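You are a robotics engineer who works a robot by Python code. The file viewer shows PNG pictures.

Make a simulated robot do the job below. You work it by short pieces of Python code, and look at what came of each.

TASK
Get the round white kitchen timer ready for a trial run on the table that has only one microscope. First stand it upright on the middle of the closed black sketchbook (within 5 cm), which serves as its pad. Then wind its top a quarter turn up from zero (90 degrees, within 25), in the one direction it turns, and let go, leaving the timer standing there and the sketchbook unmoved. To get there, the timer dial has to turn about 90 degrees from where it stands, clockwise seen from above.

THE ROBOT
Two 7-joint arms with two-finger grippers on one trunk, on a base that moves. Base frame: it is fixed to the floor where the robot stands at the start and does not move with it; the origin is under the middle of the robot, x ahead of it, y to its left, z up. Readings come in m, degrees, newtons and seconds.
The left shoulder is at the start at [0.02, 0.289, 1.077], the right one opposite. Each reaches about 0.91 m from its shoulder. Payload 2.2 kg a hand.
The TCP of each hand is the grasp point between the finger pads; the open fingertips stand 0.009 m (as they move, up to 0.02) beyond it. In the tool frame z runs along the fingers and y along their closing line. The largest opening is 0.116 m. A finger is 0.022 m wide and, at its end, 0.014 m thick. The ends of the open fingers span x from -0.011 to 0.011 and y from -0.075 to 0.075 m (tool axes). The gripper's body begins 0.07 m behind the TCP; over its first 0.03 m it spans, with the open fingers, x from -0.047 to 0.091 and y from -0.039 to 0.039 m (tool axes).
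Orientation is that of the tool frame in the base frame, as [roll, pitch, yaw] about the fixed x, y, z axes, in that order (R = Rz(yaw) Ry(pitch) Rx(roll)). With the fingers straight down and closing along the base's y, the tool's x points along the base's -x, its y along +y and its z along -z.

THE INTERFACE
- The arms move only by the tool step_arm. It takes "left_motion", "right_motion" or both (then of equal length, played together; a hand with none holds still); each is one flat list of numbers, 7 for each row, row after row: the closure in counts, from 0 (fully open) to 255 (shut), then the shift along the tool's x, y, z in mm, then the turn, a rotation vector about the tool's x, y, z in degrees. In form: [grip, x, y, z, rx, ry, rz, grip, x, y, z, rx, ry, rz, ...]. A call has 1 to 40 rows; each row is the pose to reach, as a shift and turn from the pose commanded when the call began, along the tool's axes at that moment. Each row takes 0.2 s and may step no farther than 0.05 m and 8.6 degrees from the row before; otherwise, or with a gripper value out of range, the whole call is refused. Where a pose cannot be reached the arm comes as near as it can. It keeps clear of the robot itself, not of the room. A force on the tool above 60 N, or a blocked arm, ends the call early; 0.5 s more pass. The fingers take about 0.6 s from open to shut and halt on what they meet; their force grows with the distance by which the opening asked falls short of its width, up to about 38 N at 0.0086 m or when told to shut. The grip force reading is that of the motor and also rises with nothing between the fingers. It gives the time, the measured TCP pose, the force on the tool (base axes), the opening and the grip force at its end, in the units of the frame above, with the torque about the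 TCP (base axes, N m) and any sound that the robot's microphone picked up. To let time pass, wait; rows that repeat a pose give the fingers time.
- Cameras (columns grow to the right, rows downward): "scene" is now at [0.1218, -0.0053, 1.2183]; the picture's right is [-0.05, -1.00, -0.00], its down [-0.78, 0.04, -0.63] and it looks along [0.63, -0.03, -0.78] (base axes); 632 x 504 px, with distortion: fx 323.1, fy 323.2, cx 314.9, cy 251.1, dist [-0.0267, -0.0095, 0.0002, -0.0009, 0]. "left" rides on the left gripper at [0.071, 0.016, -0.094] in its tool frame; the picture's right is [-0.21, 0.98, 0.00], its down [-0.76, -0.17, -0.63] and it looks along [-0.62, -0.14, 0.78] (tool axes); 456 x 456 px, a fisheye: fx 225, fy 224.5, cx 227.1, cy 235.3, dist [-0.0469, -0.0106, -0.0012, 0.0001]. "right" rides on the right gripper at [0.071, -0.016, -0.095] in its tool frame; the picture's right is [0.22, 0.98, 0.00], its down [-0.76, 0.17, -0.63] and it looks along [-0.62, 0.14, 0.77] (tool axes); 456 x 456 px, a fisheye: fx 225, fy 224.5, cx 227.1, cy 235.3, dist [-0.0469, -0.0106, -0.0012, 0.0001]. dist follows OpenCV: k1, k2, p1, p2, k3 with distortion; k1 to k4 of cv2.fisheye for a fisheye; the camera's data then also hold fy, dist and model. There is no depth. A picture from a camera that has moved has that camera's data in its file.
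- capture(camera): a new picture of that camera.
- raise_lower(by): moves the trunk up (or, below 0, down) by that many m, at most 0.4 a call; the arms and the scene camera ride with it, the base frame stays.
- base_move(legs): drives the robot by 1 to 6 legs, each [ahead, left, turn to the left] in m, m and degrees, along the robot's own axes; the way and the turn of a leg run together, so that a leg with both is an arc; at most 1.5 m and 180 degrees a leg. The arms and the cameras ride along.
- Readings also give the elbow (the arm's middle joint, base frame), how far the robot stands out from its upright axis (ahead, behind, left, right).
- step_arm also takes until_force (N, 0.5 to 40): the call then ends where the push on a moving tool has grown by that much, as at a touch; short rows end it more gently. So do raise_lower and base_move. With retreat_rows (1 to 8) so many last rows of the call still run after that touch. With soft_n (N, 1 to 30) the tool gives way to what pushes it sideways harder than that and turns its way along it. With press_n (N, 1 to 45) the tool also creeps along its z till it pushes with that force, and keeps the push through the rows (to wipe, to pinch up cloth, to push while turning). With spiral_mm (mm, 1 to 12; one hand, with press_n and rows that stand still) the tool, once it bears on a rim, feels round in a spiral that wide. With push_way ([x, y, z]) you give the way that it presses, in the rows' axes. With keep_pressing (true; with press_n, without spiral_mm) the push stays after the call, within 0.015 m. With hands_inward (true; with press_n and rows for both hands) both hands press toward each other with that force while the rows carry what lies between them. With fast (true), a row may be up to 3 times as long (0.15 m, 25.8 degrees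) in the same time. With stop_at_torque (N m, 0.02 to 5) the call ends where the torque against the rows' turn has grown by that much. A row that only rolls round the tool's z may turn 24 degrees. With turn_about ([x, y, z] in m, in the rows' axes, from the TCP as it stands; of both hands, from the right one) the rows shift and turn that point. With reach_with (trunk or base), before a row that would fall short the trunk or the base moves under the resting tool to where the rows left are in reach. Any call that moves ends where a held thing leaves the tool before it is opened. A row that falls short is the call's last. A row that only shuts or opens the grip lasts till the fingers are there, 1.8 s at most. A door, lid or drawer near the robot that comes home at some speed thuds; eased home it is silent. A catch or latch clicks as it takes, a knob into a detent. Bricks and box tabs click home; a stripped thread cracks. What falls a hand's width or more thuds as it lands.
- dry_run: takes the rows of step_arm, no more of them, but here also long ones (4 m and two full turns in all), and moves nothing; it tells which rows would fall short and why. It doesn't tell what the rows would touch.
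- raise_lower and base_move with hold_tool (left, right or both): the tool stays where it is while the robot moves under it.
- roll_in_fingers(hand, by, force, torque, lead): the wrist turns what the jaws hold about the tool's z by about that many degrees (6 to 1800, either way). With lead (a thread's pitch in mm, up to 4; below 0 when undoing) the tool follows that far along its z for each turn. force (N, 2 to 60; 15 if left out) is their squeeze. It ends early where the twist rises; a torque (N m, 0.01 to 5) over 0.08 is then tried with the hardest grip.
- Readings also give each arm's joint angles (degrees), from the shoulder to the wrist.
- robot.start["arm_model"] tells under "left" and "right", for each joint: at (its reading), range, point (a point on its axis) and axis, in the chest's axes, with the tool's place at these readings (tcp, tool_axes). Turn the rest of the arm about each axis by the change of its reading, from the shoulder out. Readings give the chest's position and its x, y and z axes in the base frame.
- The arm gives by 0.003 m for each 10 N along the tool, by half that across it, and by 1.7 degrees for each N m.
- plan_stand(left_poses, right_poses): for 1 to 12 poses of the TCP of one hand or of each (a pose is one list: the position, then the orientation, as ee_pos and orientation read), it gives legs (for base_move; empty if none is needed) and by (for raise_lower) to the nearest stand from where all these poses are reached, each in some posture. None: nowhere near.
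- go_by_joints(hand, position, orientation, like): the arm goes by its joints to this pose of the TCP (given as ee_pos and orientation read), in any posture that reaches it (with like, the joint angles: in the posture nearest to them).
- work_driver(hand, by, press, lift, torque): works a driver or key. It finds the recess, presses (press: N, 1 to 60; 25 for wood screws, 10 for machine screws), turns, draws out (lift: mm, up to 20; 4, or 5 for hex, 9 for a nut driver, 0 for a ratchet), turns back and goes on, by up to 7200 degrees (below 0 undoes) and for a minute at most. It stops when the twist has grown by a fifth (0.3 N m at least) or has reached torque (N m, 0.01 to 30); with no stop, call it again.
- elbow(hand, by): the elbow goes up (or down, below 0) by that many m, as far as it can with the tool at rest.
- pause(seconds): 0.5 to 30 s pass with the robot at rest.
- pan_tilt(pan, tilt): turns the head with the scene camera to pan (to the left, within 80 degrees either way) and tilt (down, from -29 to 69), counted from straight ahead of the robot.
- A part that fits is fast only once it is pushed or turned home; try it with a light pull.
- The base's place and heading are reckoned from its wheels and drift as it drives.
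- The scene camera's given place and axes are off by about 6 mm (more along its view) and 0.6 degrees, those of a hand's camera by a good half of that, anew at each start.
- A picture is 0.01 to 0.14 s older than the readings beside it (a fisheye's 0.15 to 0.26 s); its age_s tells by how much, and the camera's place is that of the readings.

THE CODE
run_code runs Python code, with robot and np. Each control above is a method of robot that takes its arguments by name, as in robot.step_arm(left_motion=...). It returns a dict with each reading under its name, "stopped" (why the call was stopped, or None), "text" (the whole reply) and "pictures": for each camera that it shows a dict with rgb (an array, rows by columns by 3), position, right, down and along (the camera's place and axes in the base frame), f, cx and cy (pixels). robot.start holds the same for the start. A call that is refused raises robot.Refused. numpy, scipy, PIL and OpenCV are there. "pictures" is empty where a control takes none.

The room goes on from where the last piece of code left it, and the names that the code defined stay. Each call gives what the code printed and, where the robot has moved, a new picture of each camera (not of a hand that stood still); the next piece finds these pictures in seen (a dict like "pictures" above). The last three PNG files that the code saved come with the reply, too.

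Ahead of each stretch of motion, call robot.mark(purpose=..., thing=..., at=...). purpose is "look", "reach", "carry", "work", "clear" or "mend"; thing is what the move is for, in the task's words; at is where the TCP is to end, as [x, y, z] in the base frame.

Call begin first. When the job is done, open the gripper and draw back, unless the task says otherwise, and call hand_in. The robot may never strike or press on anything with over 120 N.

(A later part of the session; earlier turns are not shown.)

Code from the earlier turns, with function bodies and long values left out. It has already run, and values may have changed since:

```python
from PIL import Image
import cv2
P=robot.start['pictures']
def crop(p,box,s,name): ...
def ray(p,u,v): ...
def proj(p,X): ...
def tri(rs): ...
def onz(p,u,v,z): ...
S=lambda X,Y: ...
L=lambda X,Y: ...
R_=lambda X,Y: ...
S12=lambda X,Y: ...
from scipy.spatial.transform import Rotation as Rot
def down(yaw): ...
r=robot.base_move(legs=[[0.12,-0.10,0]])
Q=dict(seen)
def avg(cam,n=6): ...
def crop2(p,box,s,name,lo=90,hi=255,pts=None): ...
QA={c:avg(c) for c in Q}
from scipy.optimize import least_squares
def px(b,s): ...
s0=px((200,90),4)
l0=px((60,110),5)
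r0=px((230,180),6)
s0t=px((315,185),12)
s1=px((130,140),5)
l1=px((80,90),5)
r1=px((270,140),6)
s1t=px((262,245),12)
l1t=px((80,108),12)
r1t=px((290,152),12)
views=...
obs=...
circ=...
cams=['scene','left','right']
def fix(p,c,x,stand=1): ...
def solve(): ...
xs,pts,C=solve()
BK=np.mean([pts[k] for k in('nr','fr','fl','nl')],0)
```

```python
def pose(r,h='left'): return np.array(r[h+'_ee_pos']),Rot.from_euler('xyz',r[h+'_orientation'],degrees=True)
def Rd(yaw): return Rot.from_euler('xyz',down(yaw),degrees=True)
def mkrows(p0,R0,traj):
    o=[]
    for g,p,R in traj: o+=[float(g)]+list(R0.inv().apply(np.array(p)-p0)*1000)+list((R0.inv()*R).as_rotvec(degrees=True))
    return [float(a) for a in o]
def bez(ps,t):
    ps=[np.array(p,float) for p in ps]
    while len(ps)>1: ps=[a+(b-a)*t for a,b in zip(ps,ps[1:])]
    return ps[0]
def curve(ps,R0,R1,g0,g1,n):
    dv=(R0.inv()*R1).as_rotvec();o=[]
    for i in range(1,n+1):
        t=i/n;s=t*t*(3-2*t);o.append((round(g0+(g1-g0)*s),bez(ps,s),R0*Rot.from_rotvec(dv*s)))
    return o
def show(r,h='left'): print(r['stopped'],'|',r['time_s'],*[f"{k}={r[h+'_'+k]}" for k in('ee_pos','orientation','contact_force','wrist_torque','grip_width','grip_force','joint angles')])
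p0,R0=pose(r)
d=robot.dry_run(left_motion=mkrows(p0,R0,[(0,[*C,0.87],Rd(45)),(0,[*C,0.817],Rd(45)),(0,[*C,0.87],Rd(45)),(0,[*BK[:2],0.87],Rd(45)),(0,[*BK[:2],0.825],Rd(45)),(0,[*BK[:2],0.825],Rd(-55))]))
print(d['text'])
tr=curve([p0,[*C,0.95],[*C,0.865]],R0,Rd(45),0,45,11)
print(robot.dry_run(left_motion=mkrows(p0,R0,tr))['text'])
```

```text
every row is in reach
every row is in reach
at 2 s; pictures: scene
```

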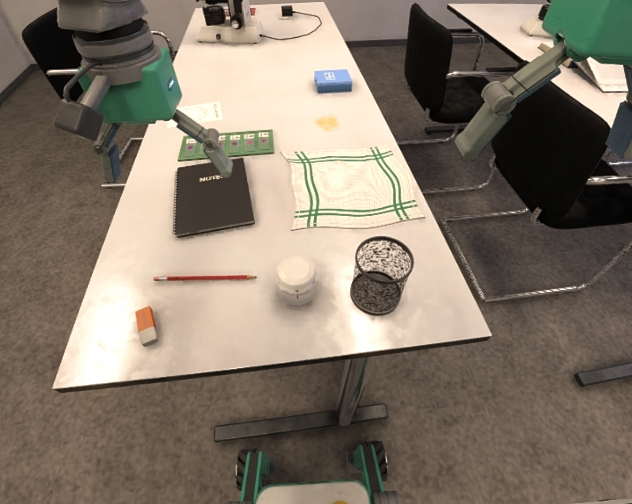

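```python
robot.mark(purpose="reach",thing="round white kitchen timer",at=[float(C[0]),float(C[1]),0.865])
r=robot.step_arm(left_motion=mkrows(p0,R0,tr));show(r);print(r['left_elbow'])
cmd=(np.array(tr[-1][1]),tr[-1][2])
def ring(c,rr,z,n=36): a=np.linspace(0,2*np.pi,n,endpoint=False);return np.stack([c[0]+rr*np.cos(a),c[1]+rr*np.sin(a),np.full(n,z)],1)
Q2={c:avg(c,3) for c in cams}
M=np.r_[ring(C,.0277,.8176),ring(C,.0311,.7947),ring(C,.0298,.76)]
crop2(fix(Q2['left'],'left',xs),(160,90,320,250),6,'a.png',lo=30,pts=M)
crop2(fix(Q2['scene'],'scene',xs),(220,170,380,330),6,'b.png',lo=30,pts=M)
```

```text
None | 6.1 ee_pos=[0.5278, -0.0914, 0.8671] orientation=[-180.0, -0.4, -135.2] contact_force=[-0.1, 0.3, -0.2] wrist_torque=[0.04, 0.0, 0.0] grip_width=0.0943 grip_force=0.0 joint angles=[135.2, -7.9, 41.7, 105.2, -36.8, -40.7, 110.6]
[0.4094, 0.1218, 1.3109]
at 6 s; pictures: scene, left, a.png, b.png
```

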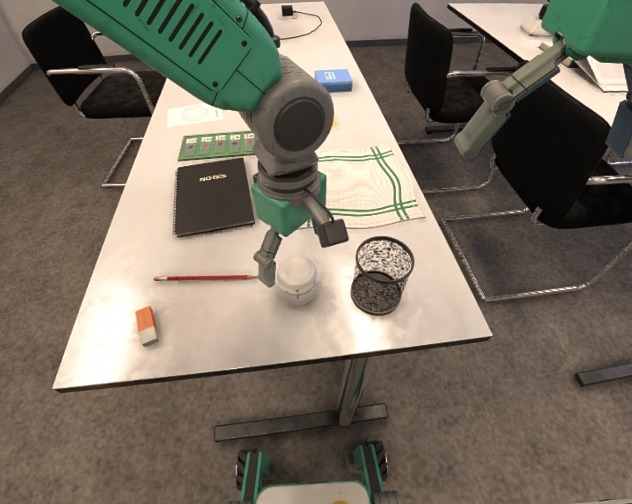

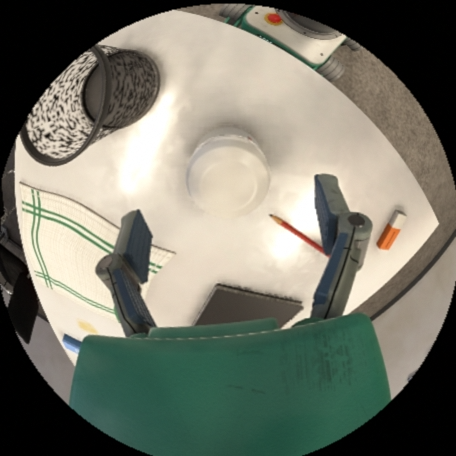

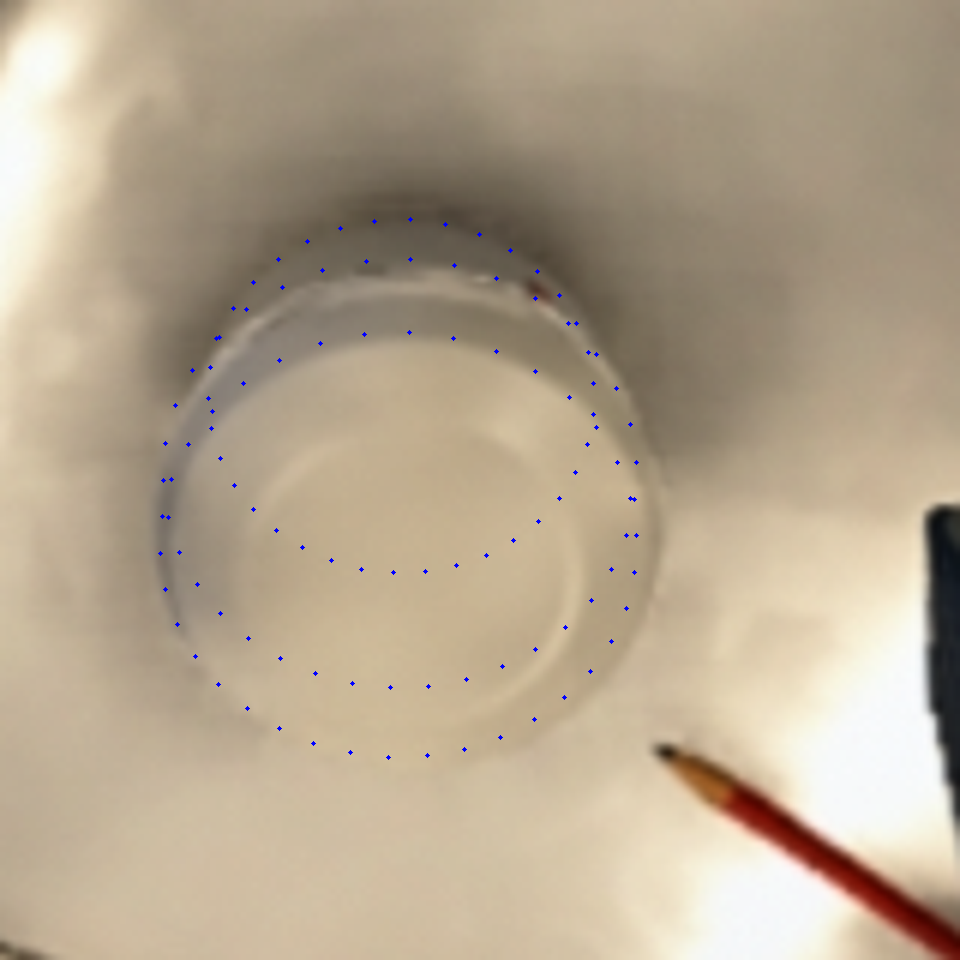

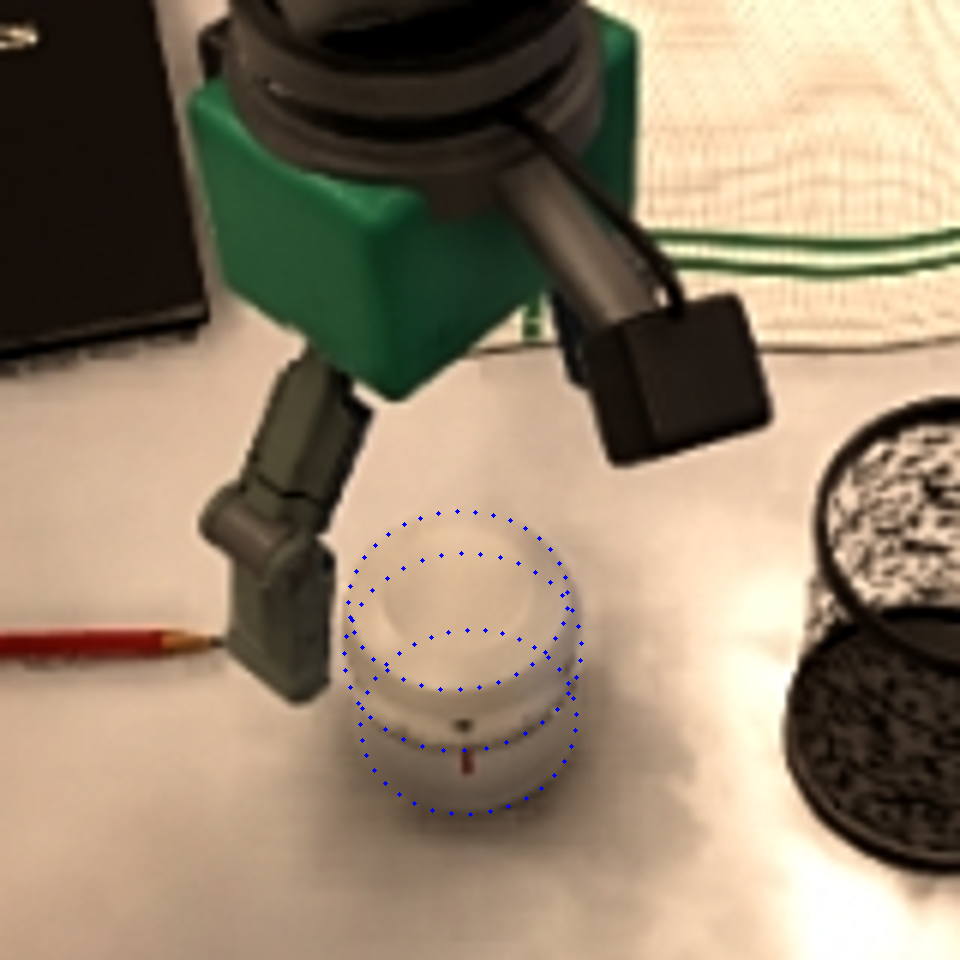

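```python
l2=px((160,90),6);s2=px((220,170),6)
views['l2']=('left',Q2['left'],1);views['s2']=('scene',Q2['scene'],1)
obs['tip'].update(l2=l2(654,748));obs['mark'].update(l2=l2(538,290),s2=s2(467,762))
obs['nr'].update(s2=s2(207,301));obs['corner'].update(l2=(439,223));obs['cloth'].update(l2=(175.5,252))
circ['sh']['l2']=[l2(*q) for q in [(410,338),(300,360),(220,420),(178,520),(190,635),(400,768),(530,735),(610,660),(648,550),(635,465),(560,378)]]
circ['top']['l2']=[l2(*q) for q in [(582,580),(545,662),(490,703),(262,500),(330,446)]]
circ['seam']['l2']=[l2(*q) for q in [(370,270),(320,280),(270,305)]]
xs,pts,C=solve()
BK=np.mean([pts[k] for k in('nr','fr','fl','nl')],0);print('book',BK)
p0,R0=pose(r)
w=r['left_grip_width']/2
F=np.array([[sx*.011,sy*w,z] for sx in(-1,1) for sy in(-1,1) for z in(0,.009,.015,.02)])
crop2(fix(Q2['left'],'left',xs),(90,150,390,310),4,'a.png',lo=0,hi=150,pts=p0+R0.apply(F))
crop2(Q2['left'],(90,150,390,310),4,'b.png',lo=0,hi=150,pts=p0+R0.apply(F))
crop2(fix(Q2['right'],'right',xs),(280,130,420,270),7,'c.png',lo=0,pts=p0+R0.apply(F))
```

```text
rms 0.5200984418686357 [[ 0.006   0.0005  0.0011 -0.0034 -0.0009  0.002 ]
 [-0.0005  0.0018  0.0048 -0.0002 -0.0032 -0.0023]
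 [ 0.0033 -0.0008 -0.0023 -0.0019  0.0007 -0.0017]] [-0.0012  0.      0.    ]
tip [ 0.5566 -0.0256  0.7653]
pend [0.5605 0.1488 0.7668]
nr [ 0.6846 -0.0133  0.7713]
fr [0.8858 0.0255 0.7736]
fl [0.8564 0.1684 0.7743]
nl [0.6563 0.1308 0.7703]
mark [ 0.4983 -0.094   0.7906]
corner [0.3871 0.2495 0.7594]
cornerR [ 0.4316 -0.3855  0.7597]
cloth [ 0.6618 -0.0839  0.7632]
cloth2 [ 0.9132 -0.0587  0.7687]
centre [ 0.5288 -0.0935] {'sh': array([0.0276, 0.8195]), 'top': array([0.019 , 0.8236]), 'seam': array([0.0306, 0.7962]), 'bot': array([0.0296, 0.7623])}
book [0.7708 0.0778 0.7724]
at 6 s; pictures: a.png, b.png, c.png
```

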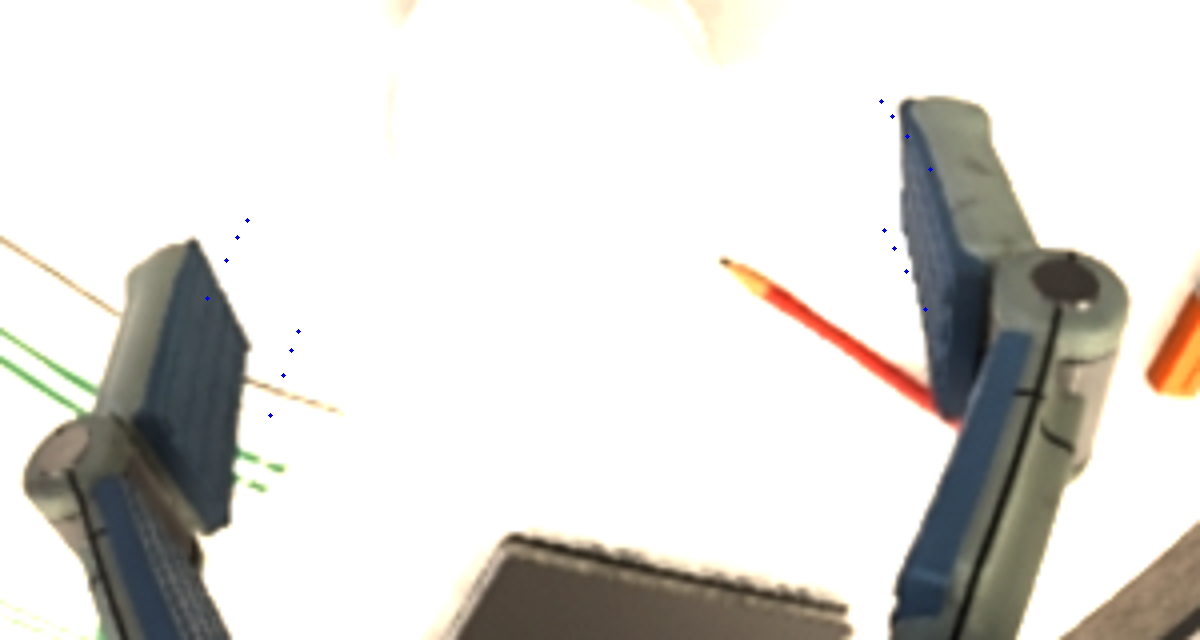

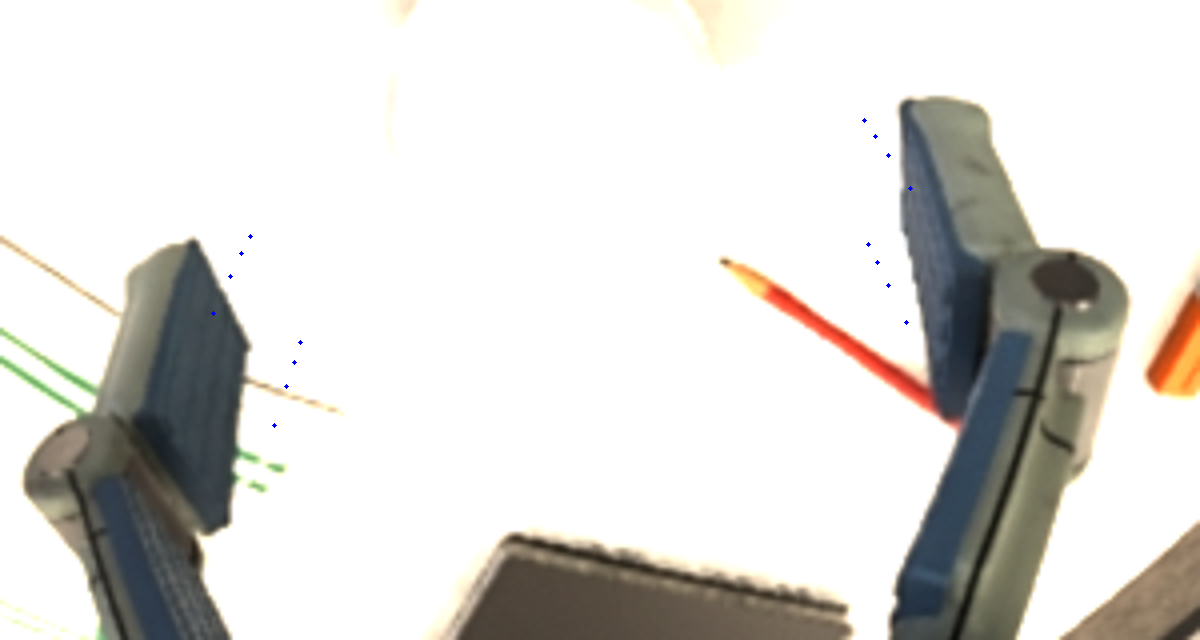

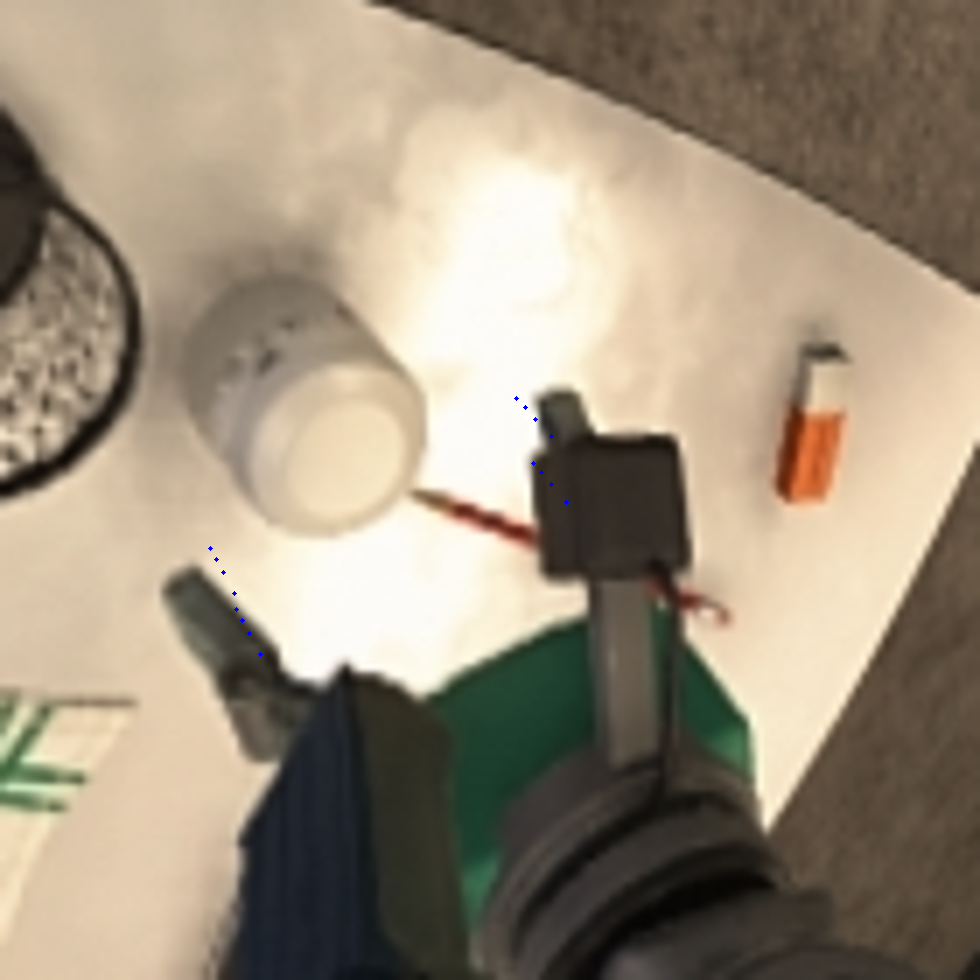

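```python
f4=px((90,150),4)
def tipz(p,uv,xx,p0,R0):
    o,d=ray(p,*uv);o=R0.inv().apply(o-p0);d=R0.inv().apply(d);return o+d*(xx-o[0])/d[0]
for p in (Q2['left'],fix(Q2['left'],'left',xs)):
    print([tipz(p,f4(*uv),xx,p0,R0) for uv,xx in[((194,239),.011),((248,347),-.011),((903,100),.011),((903,222),-.011)]])
ps_,Rs_=pose(robot.start)
for p in (P['left'],fix(P['left'],'left',xs)):
    print([tipz(p,uv,xx,ps_,Rs_) for uv,xx in[(l0(296,544),.011),(l0(369,674),-.011),((339,176),.011)]])
r2=px((280,130),7)
for rs in ([ray(fix(Q2['left'],'left',xs),*f4(194,239)),ray(fix(Q2['right'],'right',xs),*r2(196,565))],[ray(fix(Q2['left'],'left',xs),*f4(903,100)),ray(fix(Q2['right'],'right',xs),*r2(537,397)),ray(fix(Q2['scene'],'scene',xs),*s2(330,683))]):
    X,e=tri(rs);print(R0.inv().apply(X-p0),e)
```

```text
[array([ 0.011 , -0.0592,  0.0238]), array([-0.011 , -0.0579,  0.0217]), array([0.011 , 0.0551, 0.0252]), array([-0.011 ,  0.0548,  0.0248])]
[array([ 0.011 , -0.0561,  0.0181]), array([-0.011 , -0.0563,  0.0183]), array([0.011 , 0.0504, 0.0198]), array([-0.011 ,  0.0508,  0.0216])]
[array([ 0.011 , -0.0694,  0.0157]), array([-0.011 , -0.0685,  0.0145]), array([0.011 , 0.0692, 0.0163])]
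[array([ 0.011 , -0.0652,  0.0103]), array([-0.011 , -0.0661,  0.0113]), array([0.011 , 0.0635, 0.0113])]
[ 0.0138 -0.0528  0.0129] [0.00014964292141622507, 0.00014964292141607589]
[0.0136 0.0498 0.0142] [0.001244203086058323, 0.0012159819726552728, 0.00016042574372616012]
at 6 s; pictures: none, as the robot has not moved
```

```python
G=np.array([0.5283,-0.0928,0.8195])
robot.mark(purpose="reach",thing="round white kitchen timer",at=G.tolist())
tr=curve([p0,G],R0,Rd(45),45,70,4)+[(255,G,Rd(45))]
r=robot.step_arm(left_motion=mkrows(p0,R0,tr));show(r)
Q3={c:avg(c,3) for c in cams}
crop2(Q3['left'],(120,130,340,330),5,'a.png',lo=0)
crop2(Q3['scene'],(245,225,345,325),9,'b.png',lo=0)
crop2(Q3['right'],(290,150,380,240),10,'c.png',lo=0)
```

```text
None | 8.3 ee_pos=[0.5296, -0.0939, 0.8198] orientation=[-180.0, 0.1, -134.8] contact_force=[1.1, -0.1, 0.8] wrist_torque=[-0.02, -0.03, 0.01] grip_width=0.0584 grip_force=37.4 joint angles=[130.7, -11.7, 38.4, 104.1, -39.3, -35.6, 113.0]
at 8 s; pictures: scene, left, a.png, b.png, c.png
```

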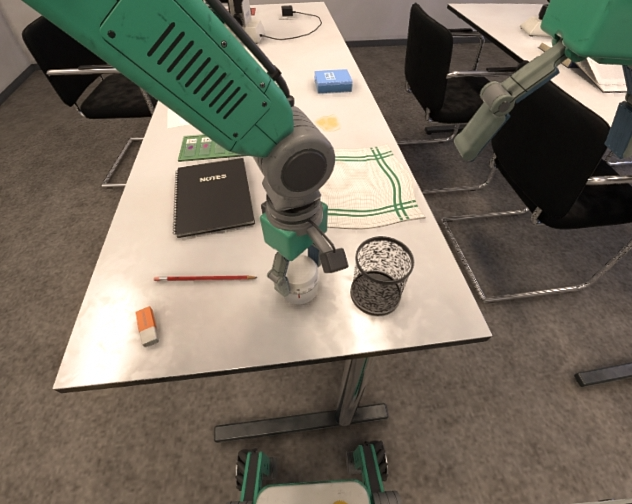

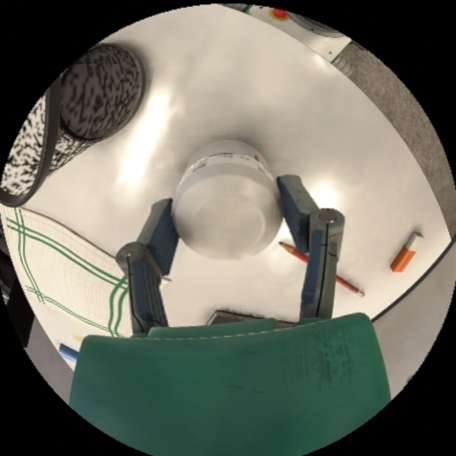

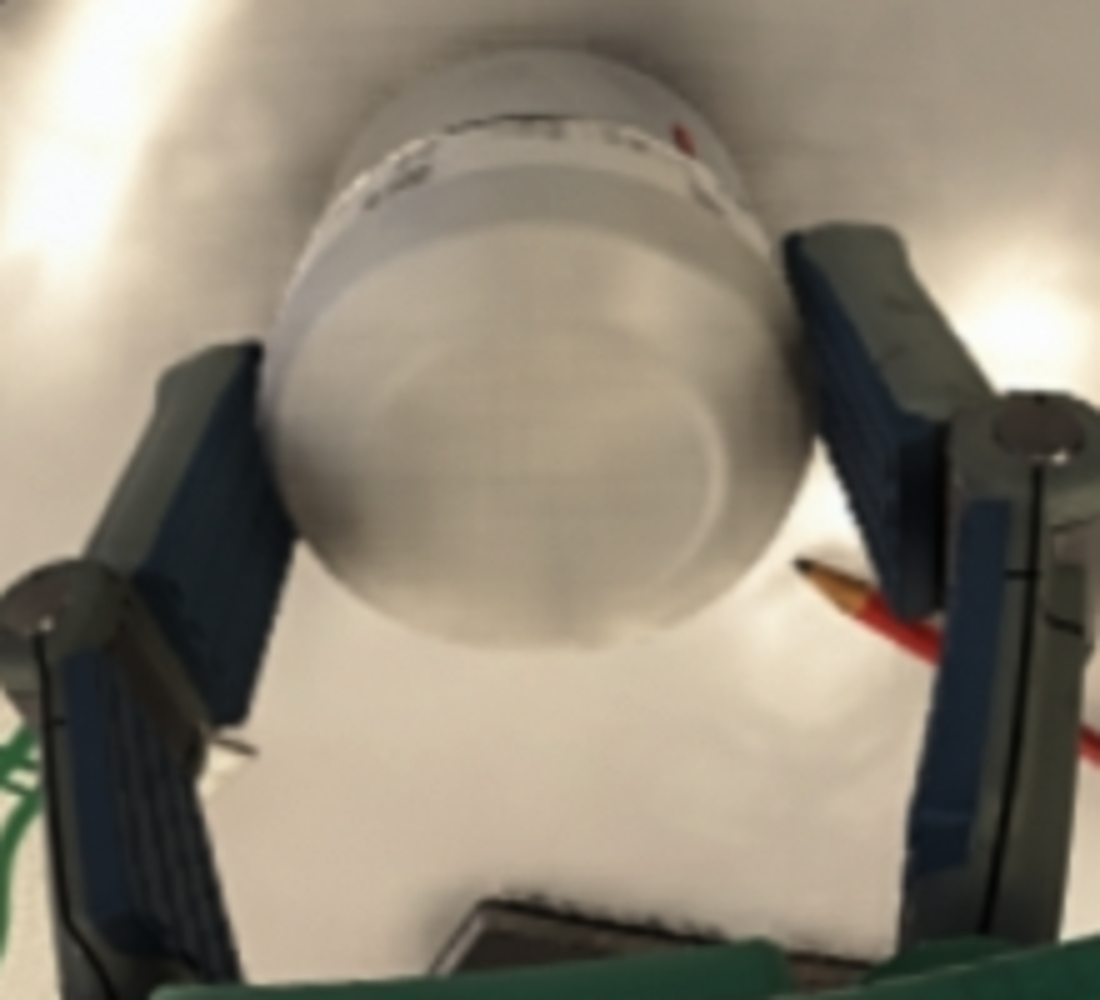

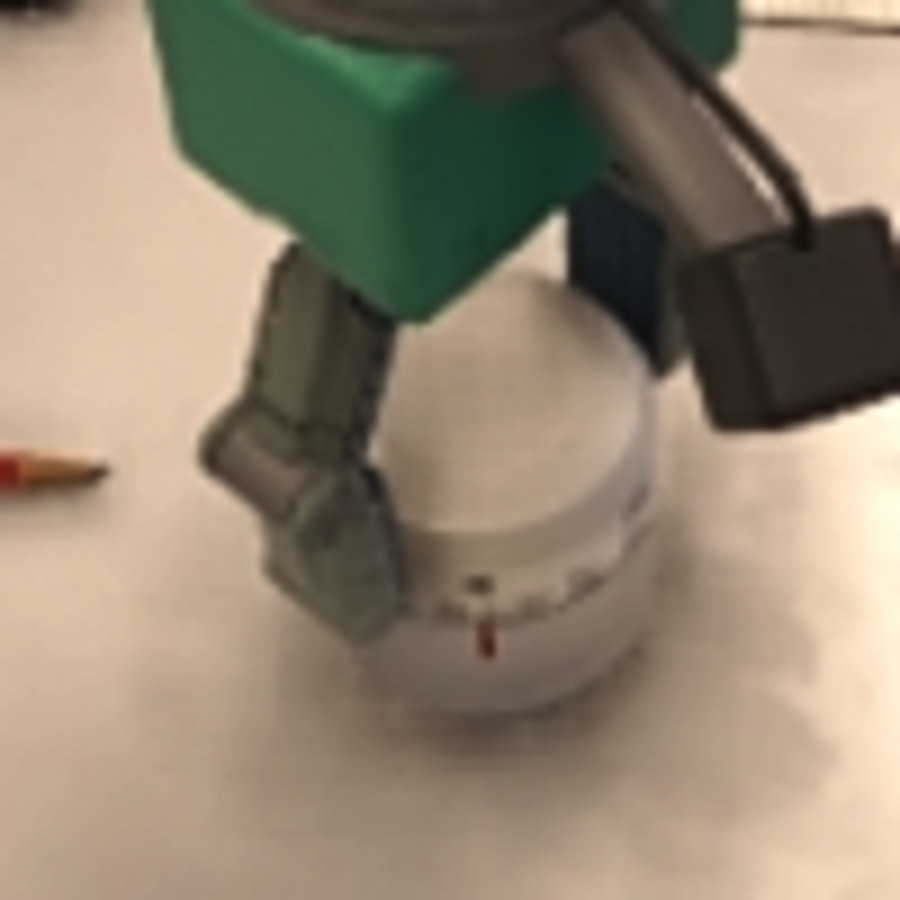

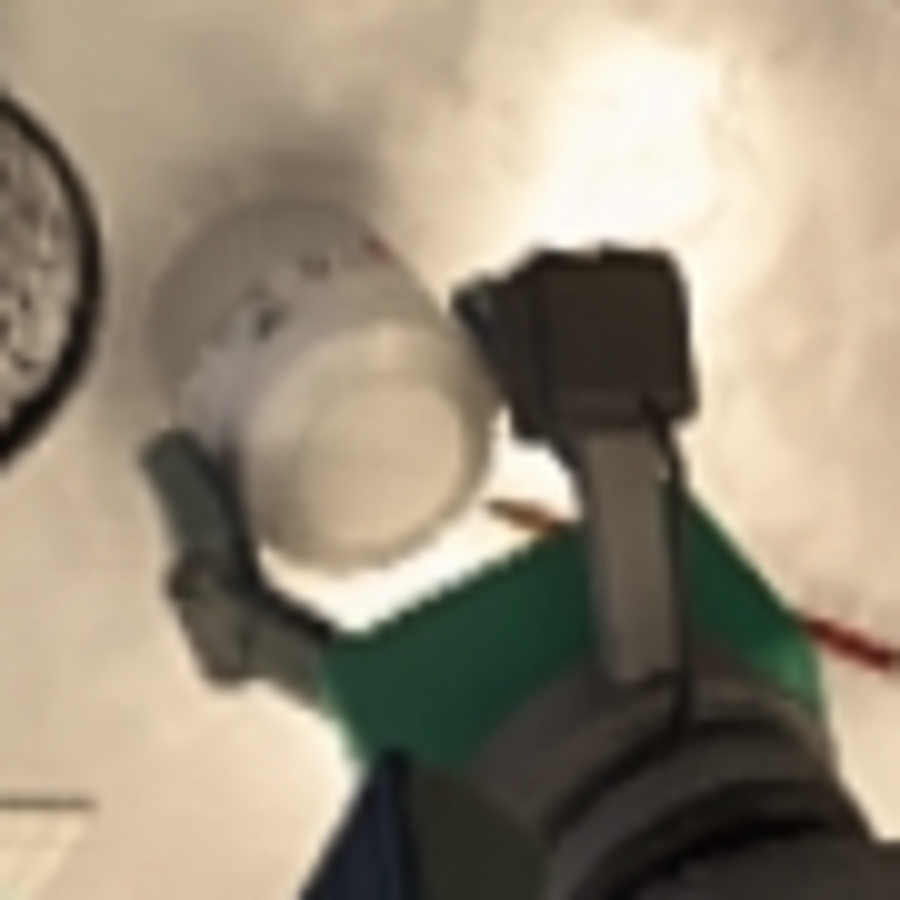

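```python
p0,R0=pose(r)
T=np.array([0.771,0.078,0.831])
robot.mark(purpose="carry",thing="round white kitchen timer",at=T.tolist())
tr=curve([p0,p0+[0,0,0.085],T+[0,0,0.08],T+[0,0,0.012]],R0,Rd(45),255,255,13)
r=robot.step_arm(left_motion=mkrows(p0,R0,tr));show(r)
if r['stopped'] is None and r['left_grip_width']>0.05:
    p0,R0=pose(r)
    tr=[(255,[T[0],T[1],p0[2]-0.003*i],Rd(45)) for i in range(1,8)]
    r=robot.step_arm(left_motion=mkrows(p0,R0,tr),until_force=4);print(r['text'])
Q4={c:avg(c,3) for c in cams}
crop2(Q4['left'],(120,130,340,330),5,'a.png',lo=0)
crop2(Q4['scene'],(160,130,270,240),9,'b.png',lo=0)
```

```text
Traceback (most recent call last):
  File "code14", line 6, in <module>
    r=robot.step_arm(left_motion=mkrows(p0,R0,tr));show(r)
Refused: row 7 steps farther than a row can; nothing moved
at 8 s; pictures: scene
```

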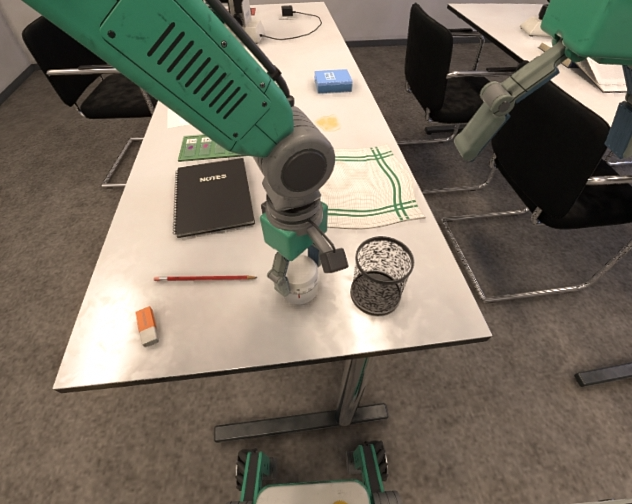

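```python
robot.mark(purpose="carry",thing="round white kitchen timer",at=T.tolist())
tr=curve([p0,p0+[0,0,0.085],T+[0,0,0.08],T+[0,0,0.012]],R0,Rd(45),255,255,16)
r=robot.step_arm(left_motion=mkrows(p0,R0,tr));show(r)
if r['stopped'] is None and r['left_grip_width']>0.05:
    p0,R0=pose(r)
    tr=[(255,[p0[0],p0[1],p0[2]-0.003*i],Rd(45)) for i in range(1,8)]
    r=robot.step_arm(left_motion=mkrows(p0,R0,tr),until_force=4);print(r['text'])
Q4={c:avg(c,3) for c in cams}
crop2(Q4['left'],(120,130,340,330),5,'a.png',lo=0)
crop2(Q4['scene'],(160,130,270,240),9,'b.png',lo=0)
```

```text
None | 11.9 ee_pos=[0.7686, 0.0797, 0.8427] orientation=[-180.0, 0.1, -134.8] contact_force=[0.9, -0.2, -1.2] wrist_torque=[0.03, -0.02, 0.0] grip_width=0.0584 grip_force=37.8 joint angles=[112.4, 6.5, 34.4, 61.6, -39.4, -61.8, 75.1]
time_s: 13.7
left_ee_pos: [0.7708, 0.0774, 0.8327]
left_orientation: [-179.9, 0.1, -135.3]
left_contact_force: [-1.0, -0.2, -0.7]
left_wrist_torque: [-0.02, -0.06, -0.02]
left_grip_width: 0.0584
left_grip_force: 37.8
left_joint angles: [111.1, 6.0, 34.1, 60.7, -39.3, -61.2, 74.4]
left_elbow: [0.4921, 0.2136, 1.1871]
right_ee_pos: [0.4621, -0.3082, 1.0737]
right_orientation: [180.0, -0.2, -179.9]
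right_contact_force: [-0.7, 0.2, -0.2]
right_wrist_torque: [-0.03, 0.01, 0.02]
right_grip_width: 0.1144
right_grip_force: 0.1
right_joint angles: [170.1, 24.3, 32.6, 123.8, -28.9, -63.9, 45.1]
right_elbow: [0.2262, -0.5191, 1.4032]
left joints allow a turn about the tool's z of: [250.0, -130.0]
trunk travel left (down, up): [-0.22, 0.27]
robot x, y, heading: [0.1214, -0.0971, 0.2]
stands out: [0.704, 0.291, 0.387, 0.502]
chest position: [0.1258, -0.0986, 1.0764]
chest axes: [[1.0, 0.0015, -0.0041], [-0.0015, 1.0, 0.0007], [0.0041, -0.0007, 1.0]]
head pan, tilt: [-3.0, 50.9]
stopped in row 6 (left hand): the force on the tool changed by as much as was asked; the commanded pose now lies on the row's line, as far along as the tool got
at 14 s; pictures: scene, left, a.png, b.png
```

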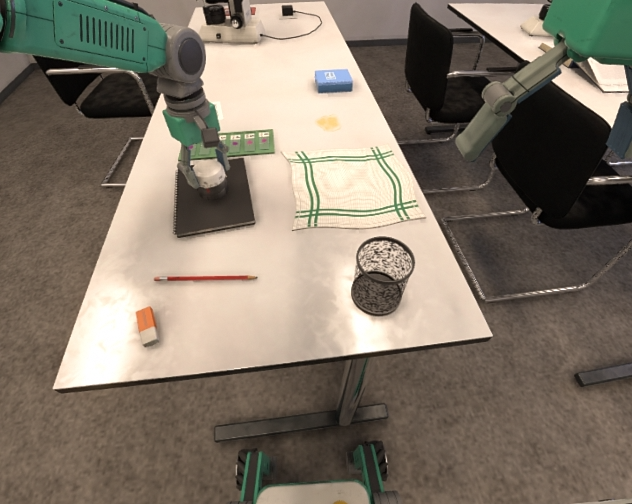

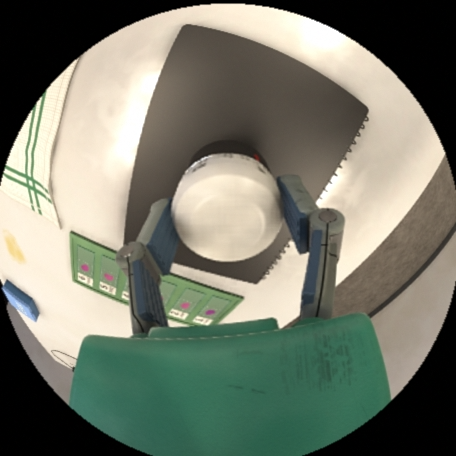

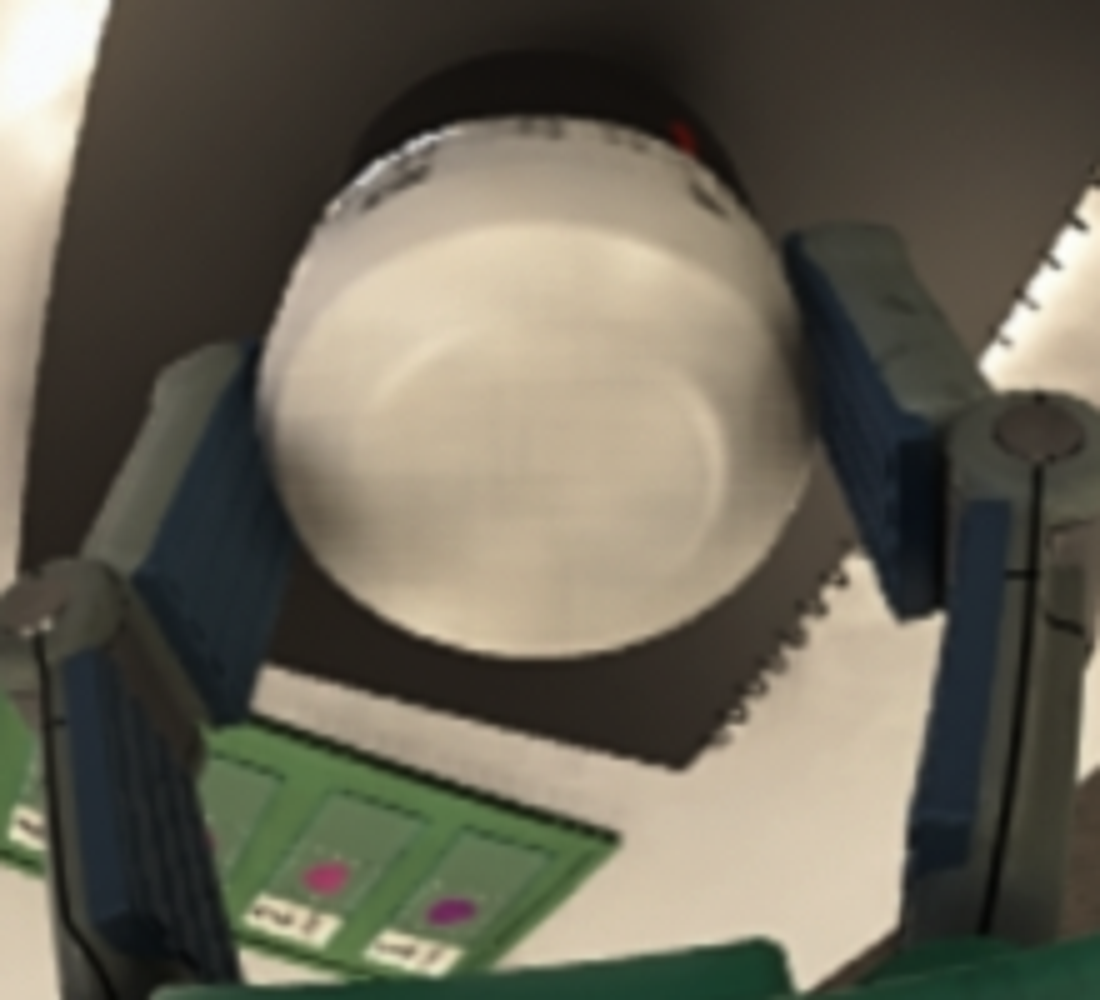

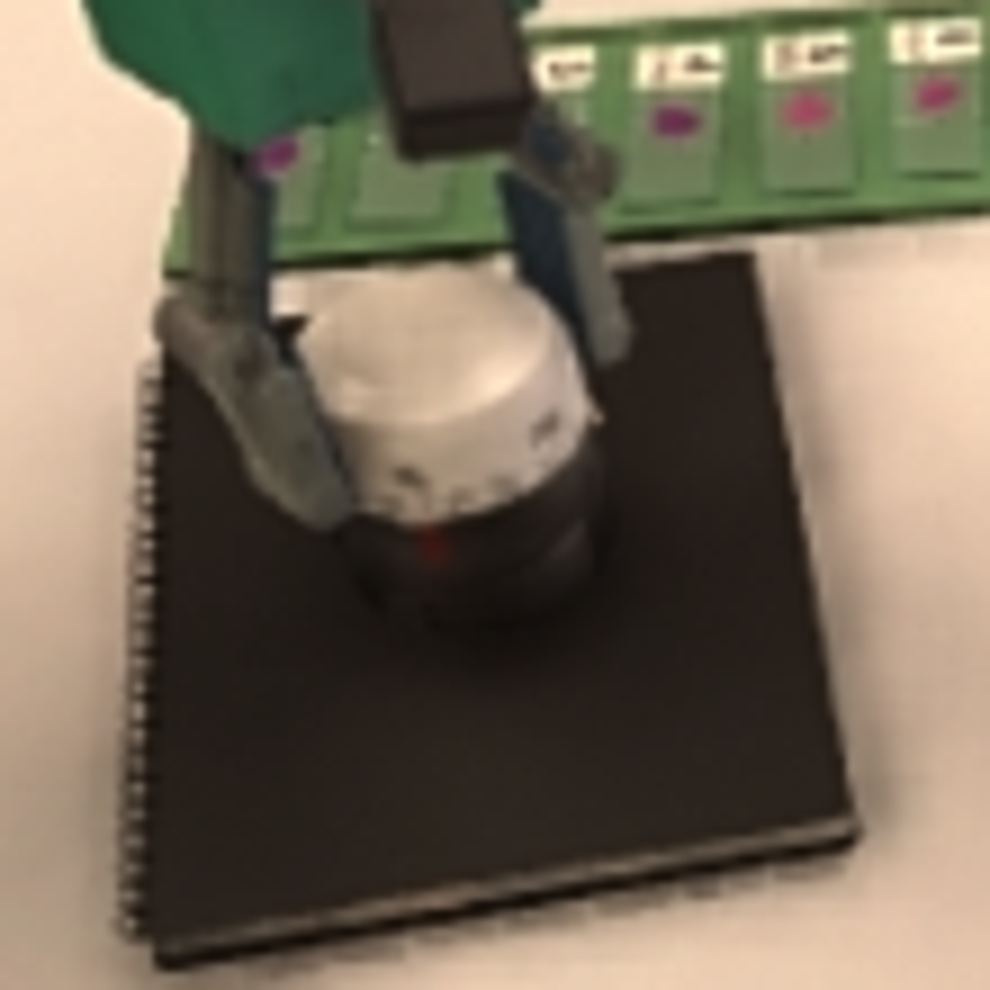

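```python
p0,R0=pose(r)
l4=px((120,130),5)
pl=fix(Q4['left'],'left',xs)
print('tips',[tipz(pl,l4(*uv),xx,p0,R0) for uv,xx in[((260,342),.011),((786,236),.011)]])
def fitc(p,uvs,rr,c0):
    f=lambda x:[np.linalg.norm(onz(p,*uv,x[2])[:2]-x[:2])-rr for uv in uvs]
    s=least_squares(f,c0,x_scale=.01);return s.x,np.abs(s.fun).max()
sh=[l4(*q) for q in [(540,221),(430,243),(340,300),(278,390),(275,480),(330,578),(420,636),(540,660),(660,635),(760,560),(808,470),(770,315),(660,243)]]
c,e=fitc(pl,sh,.0276,p0);print('shoulder',c,e,R0.inv().apply(c-p0))
for uv in [(540,115),(620,126),(720,180),(400,148)]:
    z=least_squares(lambda z:np.linalg.norm(onz(pl,*l4(*uv),z[0])[:2]-c[:2])-.0306,[0.81]).x;print('seam below tcp',p0[2]-z)
m=onz(pl,*l4(684,140),c[2]-.029);print('mark',m,np.degrees(np.arctan2(*(m-c)[1::-1])))
m=onz(pl,*l4(708,200),c[2]-.014);print('zero',m,np.degrees(np.arctan2(*(m-c)[1::-1])))
cs=[onz(pl,*uv,0.7735) for uv in [(184,24),(367,108),(256.5,283.5)]];print(cs,(cs[0]+cs[2])/2)
```

```text
tips [array([ 0.011 , -0.0322,  0.0219]), array([0.011 , 0.0298, 0.0225])]
shoulder [0.7711 0.0767 0.8318] 0.0006692600157275942 [ 0.0003 -0.0007  0.0009]
seam below tcp [0.0226]
seam below tcp [0.0226]
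seam below tcp [0.0218]
seam below tcp [0.024]
mark [0.7409 0.0768 0.8028] 179.81521264091057
zero [0.7416 0.0782 0.8178] 177.07707165990314
[array([ 0.6852, -0.0104,  0.7735]), array([0.6589, 0.1284, 0.7735]), array([0.8582, 0.1687, 0.7735])] [0.7717 0.0791 0.7735]
at 14 s; pictures: none, as the robot has not moved
```

```python
robot.mark(purpose="reach",thing="timer's top",at=(p0+[0,0,0.0025]).tolist())
r=robot.step_arm(left_motion=[90,0,0,0,0,0,0, 90,0,0,-1.2,0,0,0, 90,0,0,-2.5,0,0,0]);show(r)
r=robot.step_arm(left_motion=[255,0,0,0,0,0,0]);show(r)
Q5={c:avg(c,3) for c in ('left','scene')}
crop2(Q5['left'],(120,130,340,330),5,'a.png',lo=0)
crop2(Q5['scene'],(160,130,270,240),9,'b.png',lo=0,hi=200)
```

```text
None | 15.0 ee_pos=[0.769, 0.078, 0.8343] orientation=[180.0, 0.0, -135.3] contact_force=[-0.5, -1.1, 1.0] wrist_torque=[-0.01, 0.03, -0.01] grip_width=0.0734 grip_force=0.1 joint angles=[111.3, 5.9, 34.1, 60.7, -39.2, -61.3, 74.4]
None | 16.3 ee_pos=[0.7691, 0.0784, 0.8347] orientation=[-180.0, 0.3, -135.2] contact_force=[-0.5, 0.0, -0.4] wrist_torque=[-0.03, 0.01, -0.02] grip_width=0.0585 grip_force=37.6 joint angles=[111.5, 5.9, 33.9, 61.0, -39.3, -61.0, 74.5]
at 16 s; pictures: scene, a.png, b.png
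```

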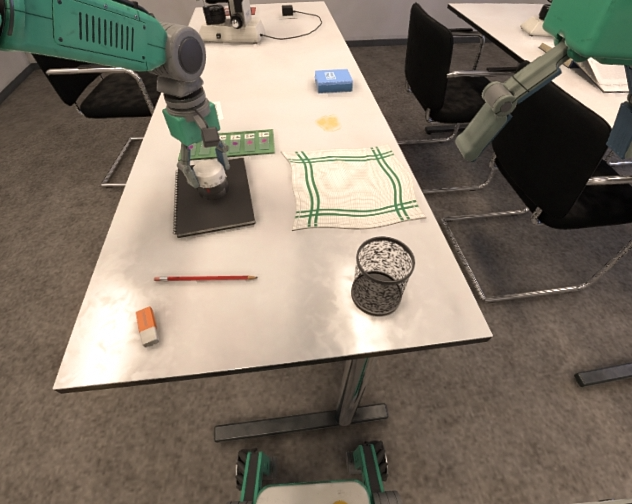

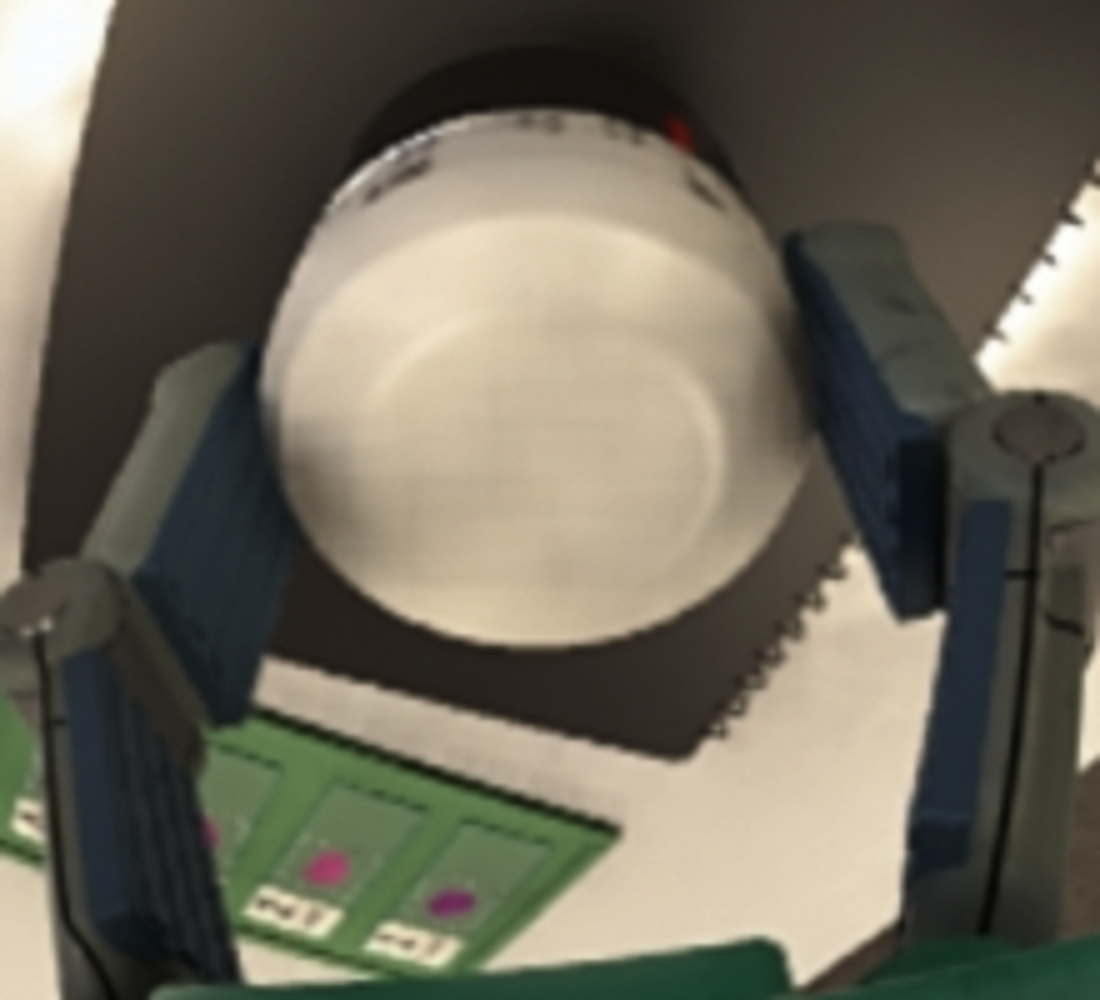

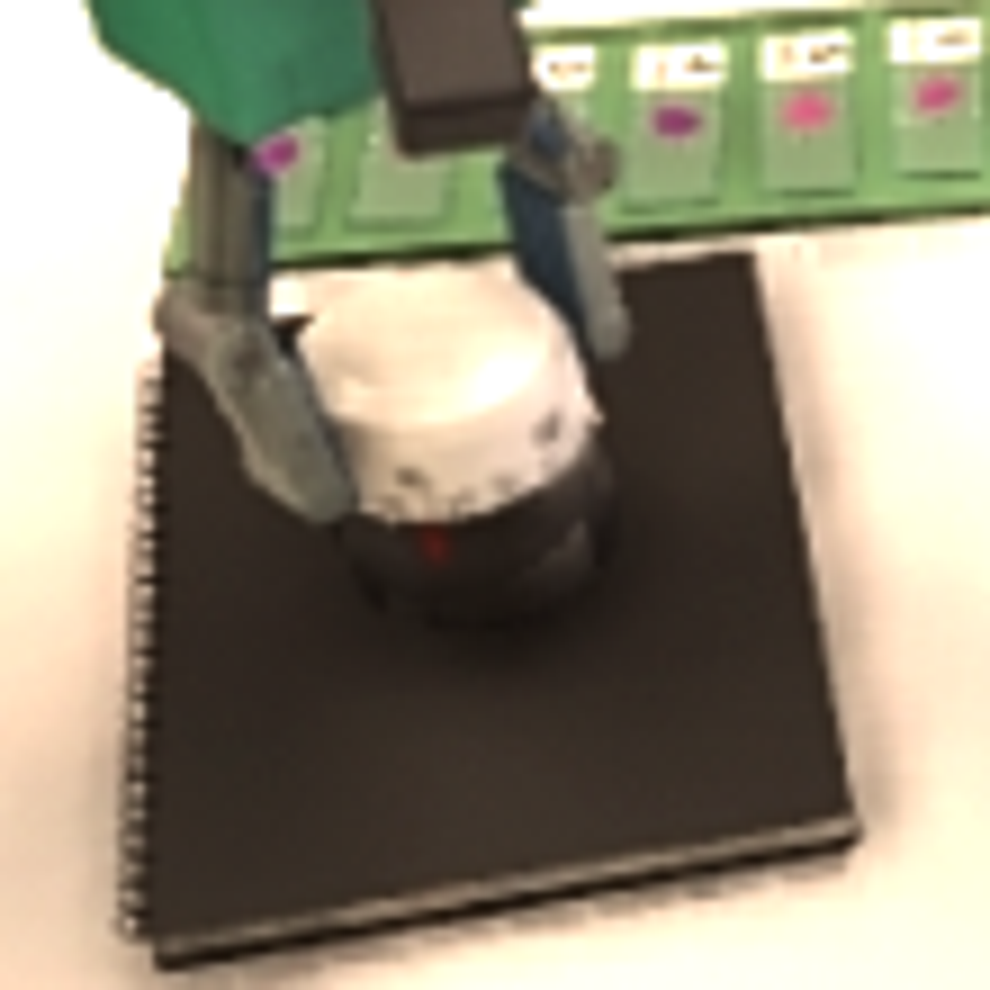

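```python
p0,R0=pose(r)
robot.mark(purpose="work",thing="timer's top",at=p0.tolist())
rows=[]
for a in (0,3,9,16,23,30): rows+=[255,0,0,0,0,0,a]
r=robot.step_arm(left_motion=rows,press_n=15,keep_pressing=True);print(r['text'])
Q6={c:avg(c,1) for c in ('left','scene')}
crop2(Q6['left'],(120,130,340,330),5,'a.png',lo=0)
crop2(Q6['scene'],(160,130,270,240),9,'b.png',lo=0,hi=200)
```

```text
time_s: 18.0
left_ee_pos: [0.7713, 0.0784, 0.8344]
left_orientation: [179.9, 0.1, -165.0]
left_contact_force: [-0.6, 1.1, 14.6]
left_still pressing with: 15
left_wrist_torque: [0.31, 0.08, 0.03]
left_grip_width: 0.0585
left_grip_force: 36.9
left_joint angles: [109.7, 7.4, 37.6, 59.9, -43.3, -62.9, 46.0]
left_elbow: [0.4904, 0.2206, 1.1761]
right_ee_pos: [0.4607, -0.3063, 1.0736]
right_orientation: [180.0, -0.2, -179.9]
right_contact_force: [0.5, -0.3, -0.7]
right_wrist_torque: [-0.03, 0.01, -0.01]
right_grip_width: 0.1144
right_grip_force: 0.1
right_joint angles: [169.9, 24.2, 32.6, 123.7, -28.9, -63.9, 45.1]
right_elbow: [0.226, -0.5195, 1.4063]
left joints allow a turn about the tool's z of: [220.0, -160.0]
trunk travel left (down, up): [-0.22, 0.27]
robot x, y, heading: [0.1214, -0.0971, 0.2]
stands out: [0.704, 0.292, 0.396, 0.501]
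chest position: [0.1223, -0.0974, 1.0762]
chest axes: [[1.0, 0.0015, -0.0017], [-0.0015, 1.0, 0.0008], [0.0017, -0.0008, 1.0]]
head pan, tilt: [-3.0, 50.9]
at 18 s; pictures: scene, left, a.png, b.png
```

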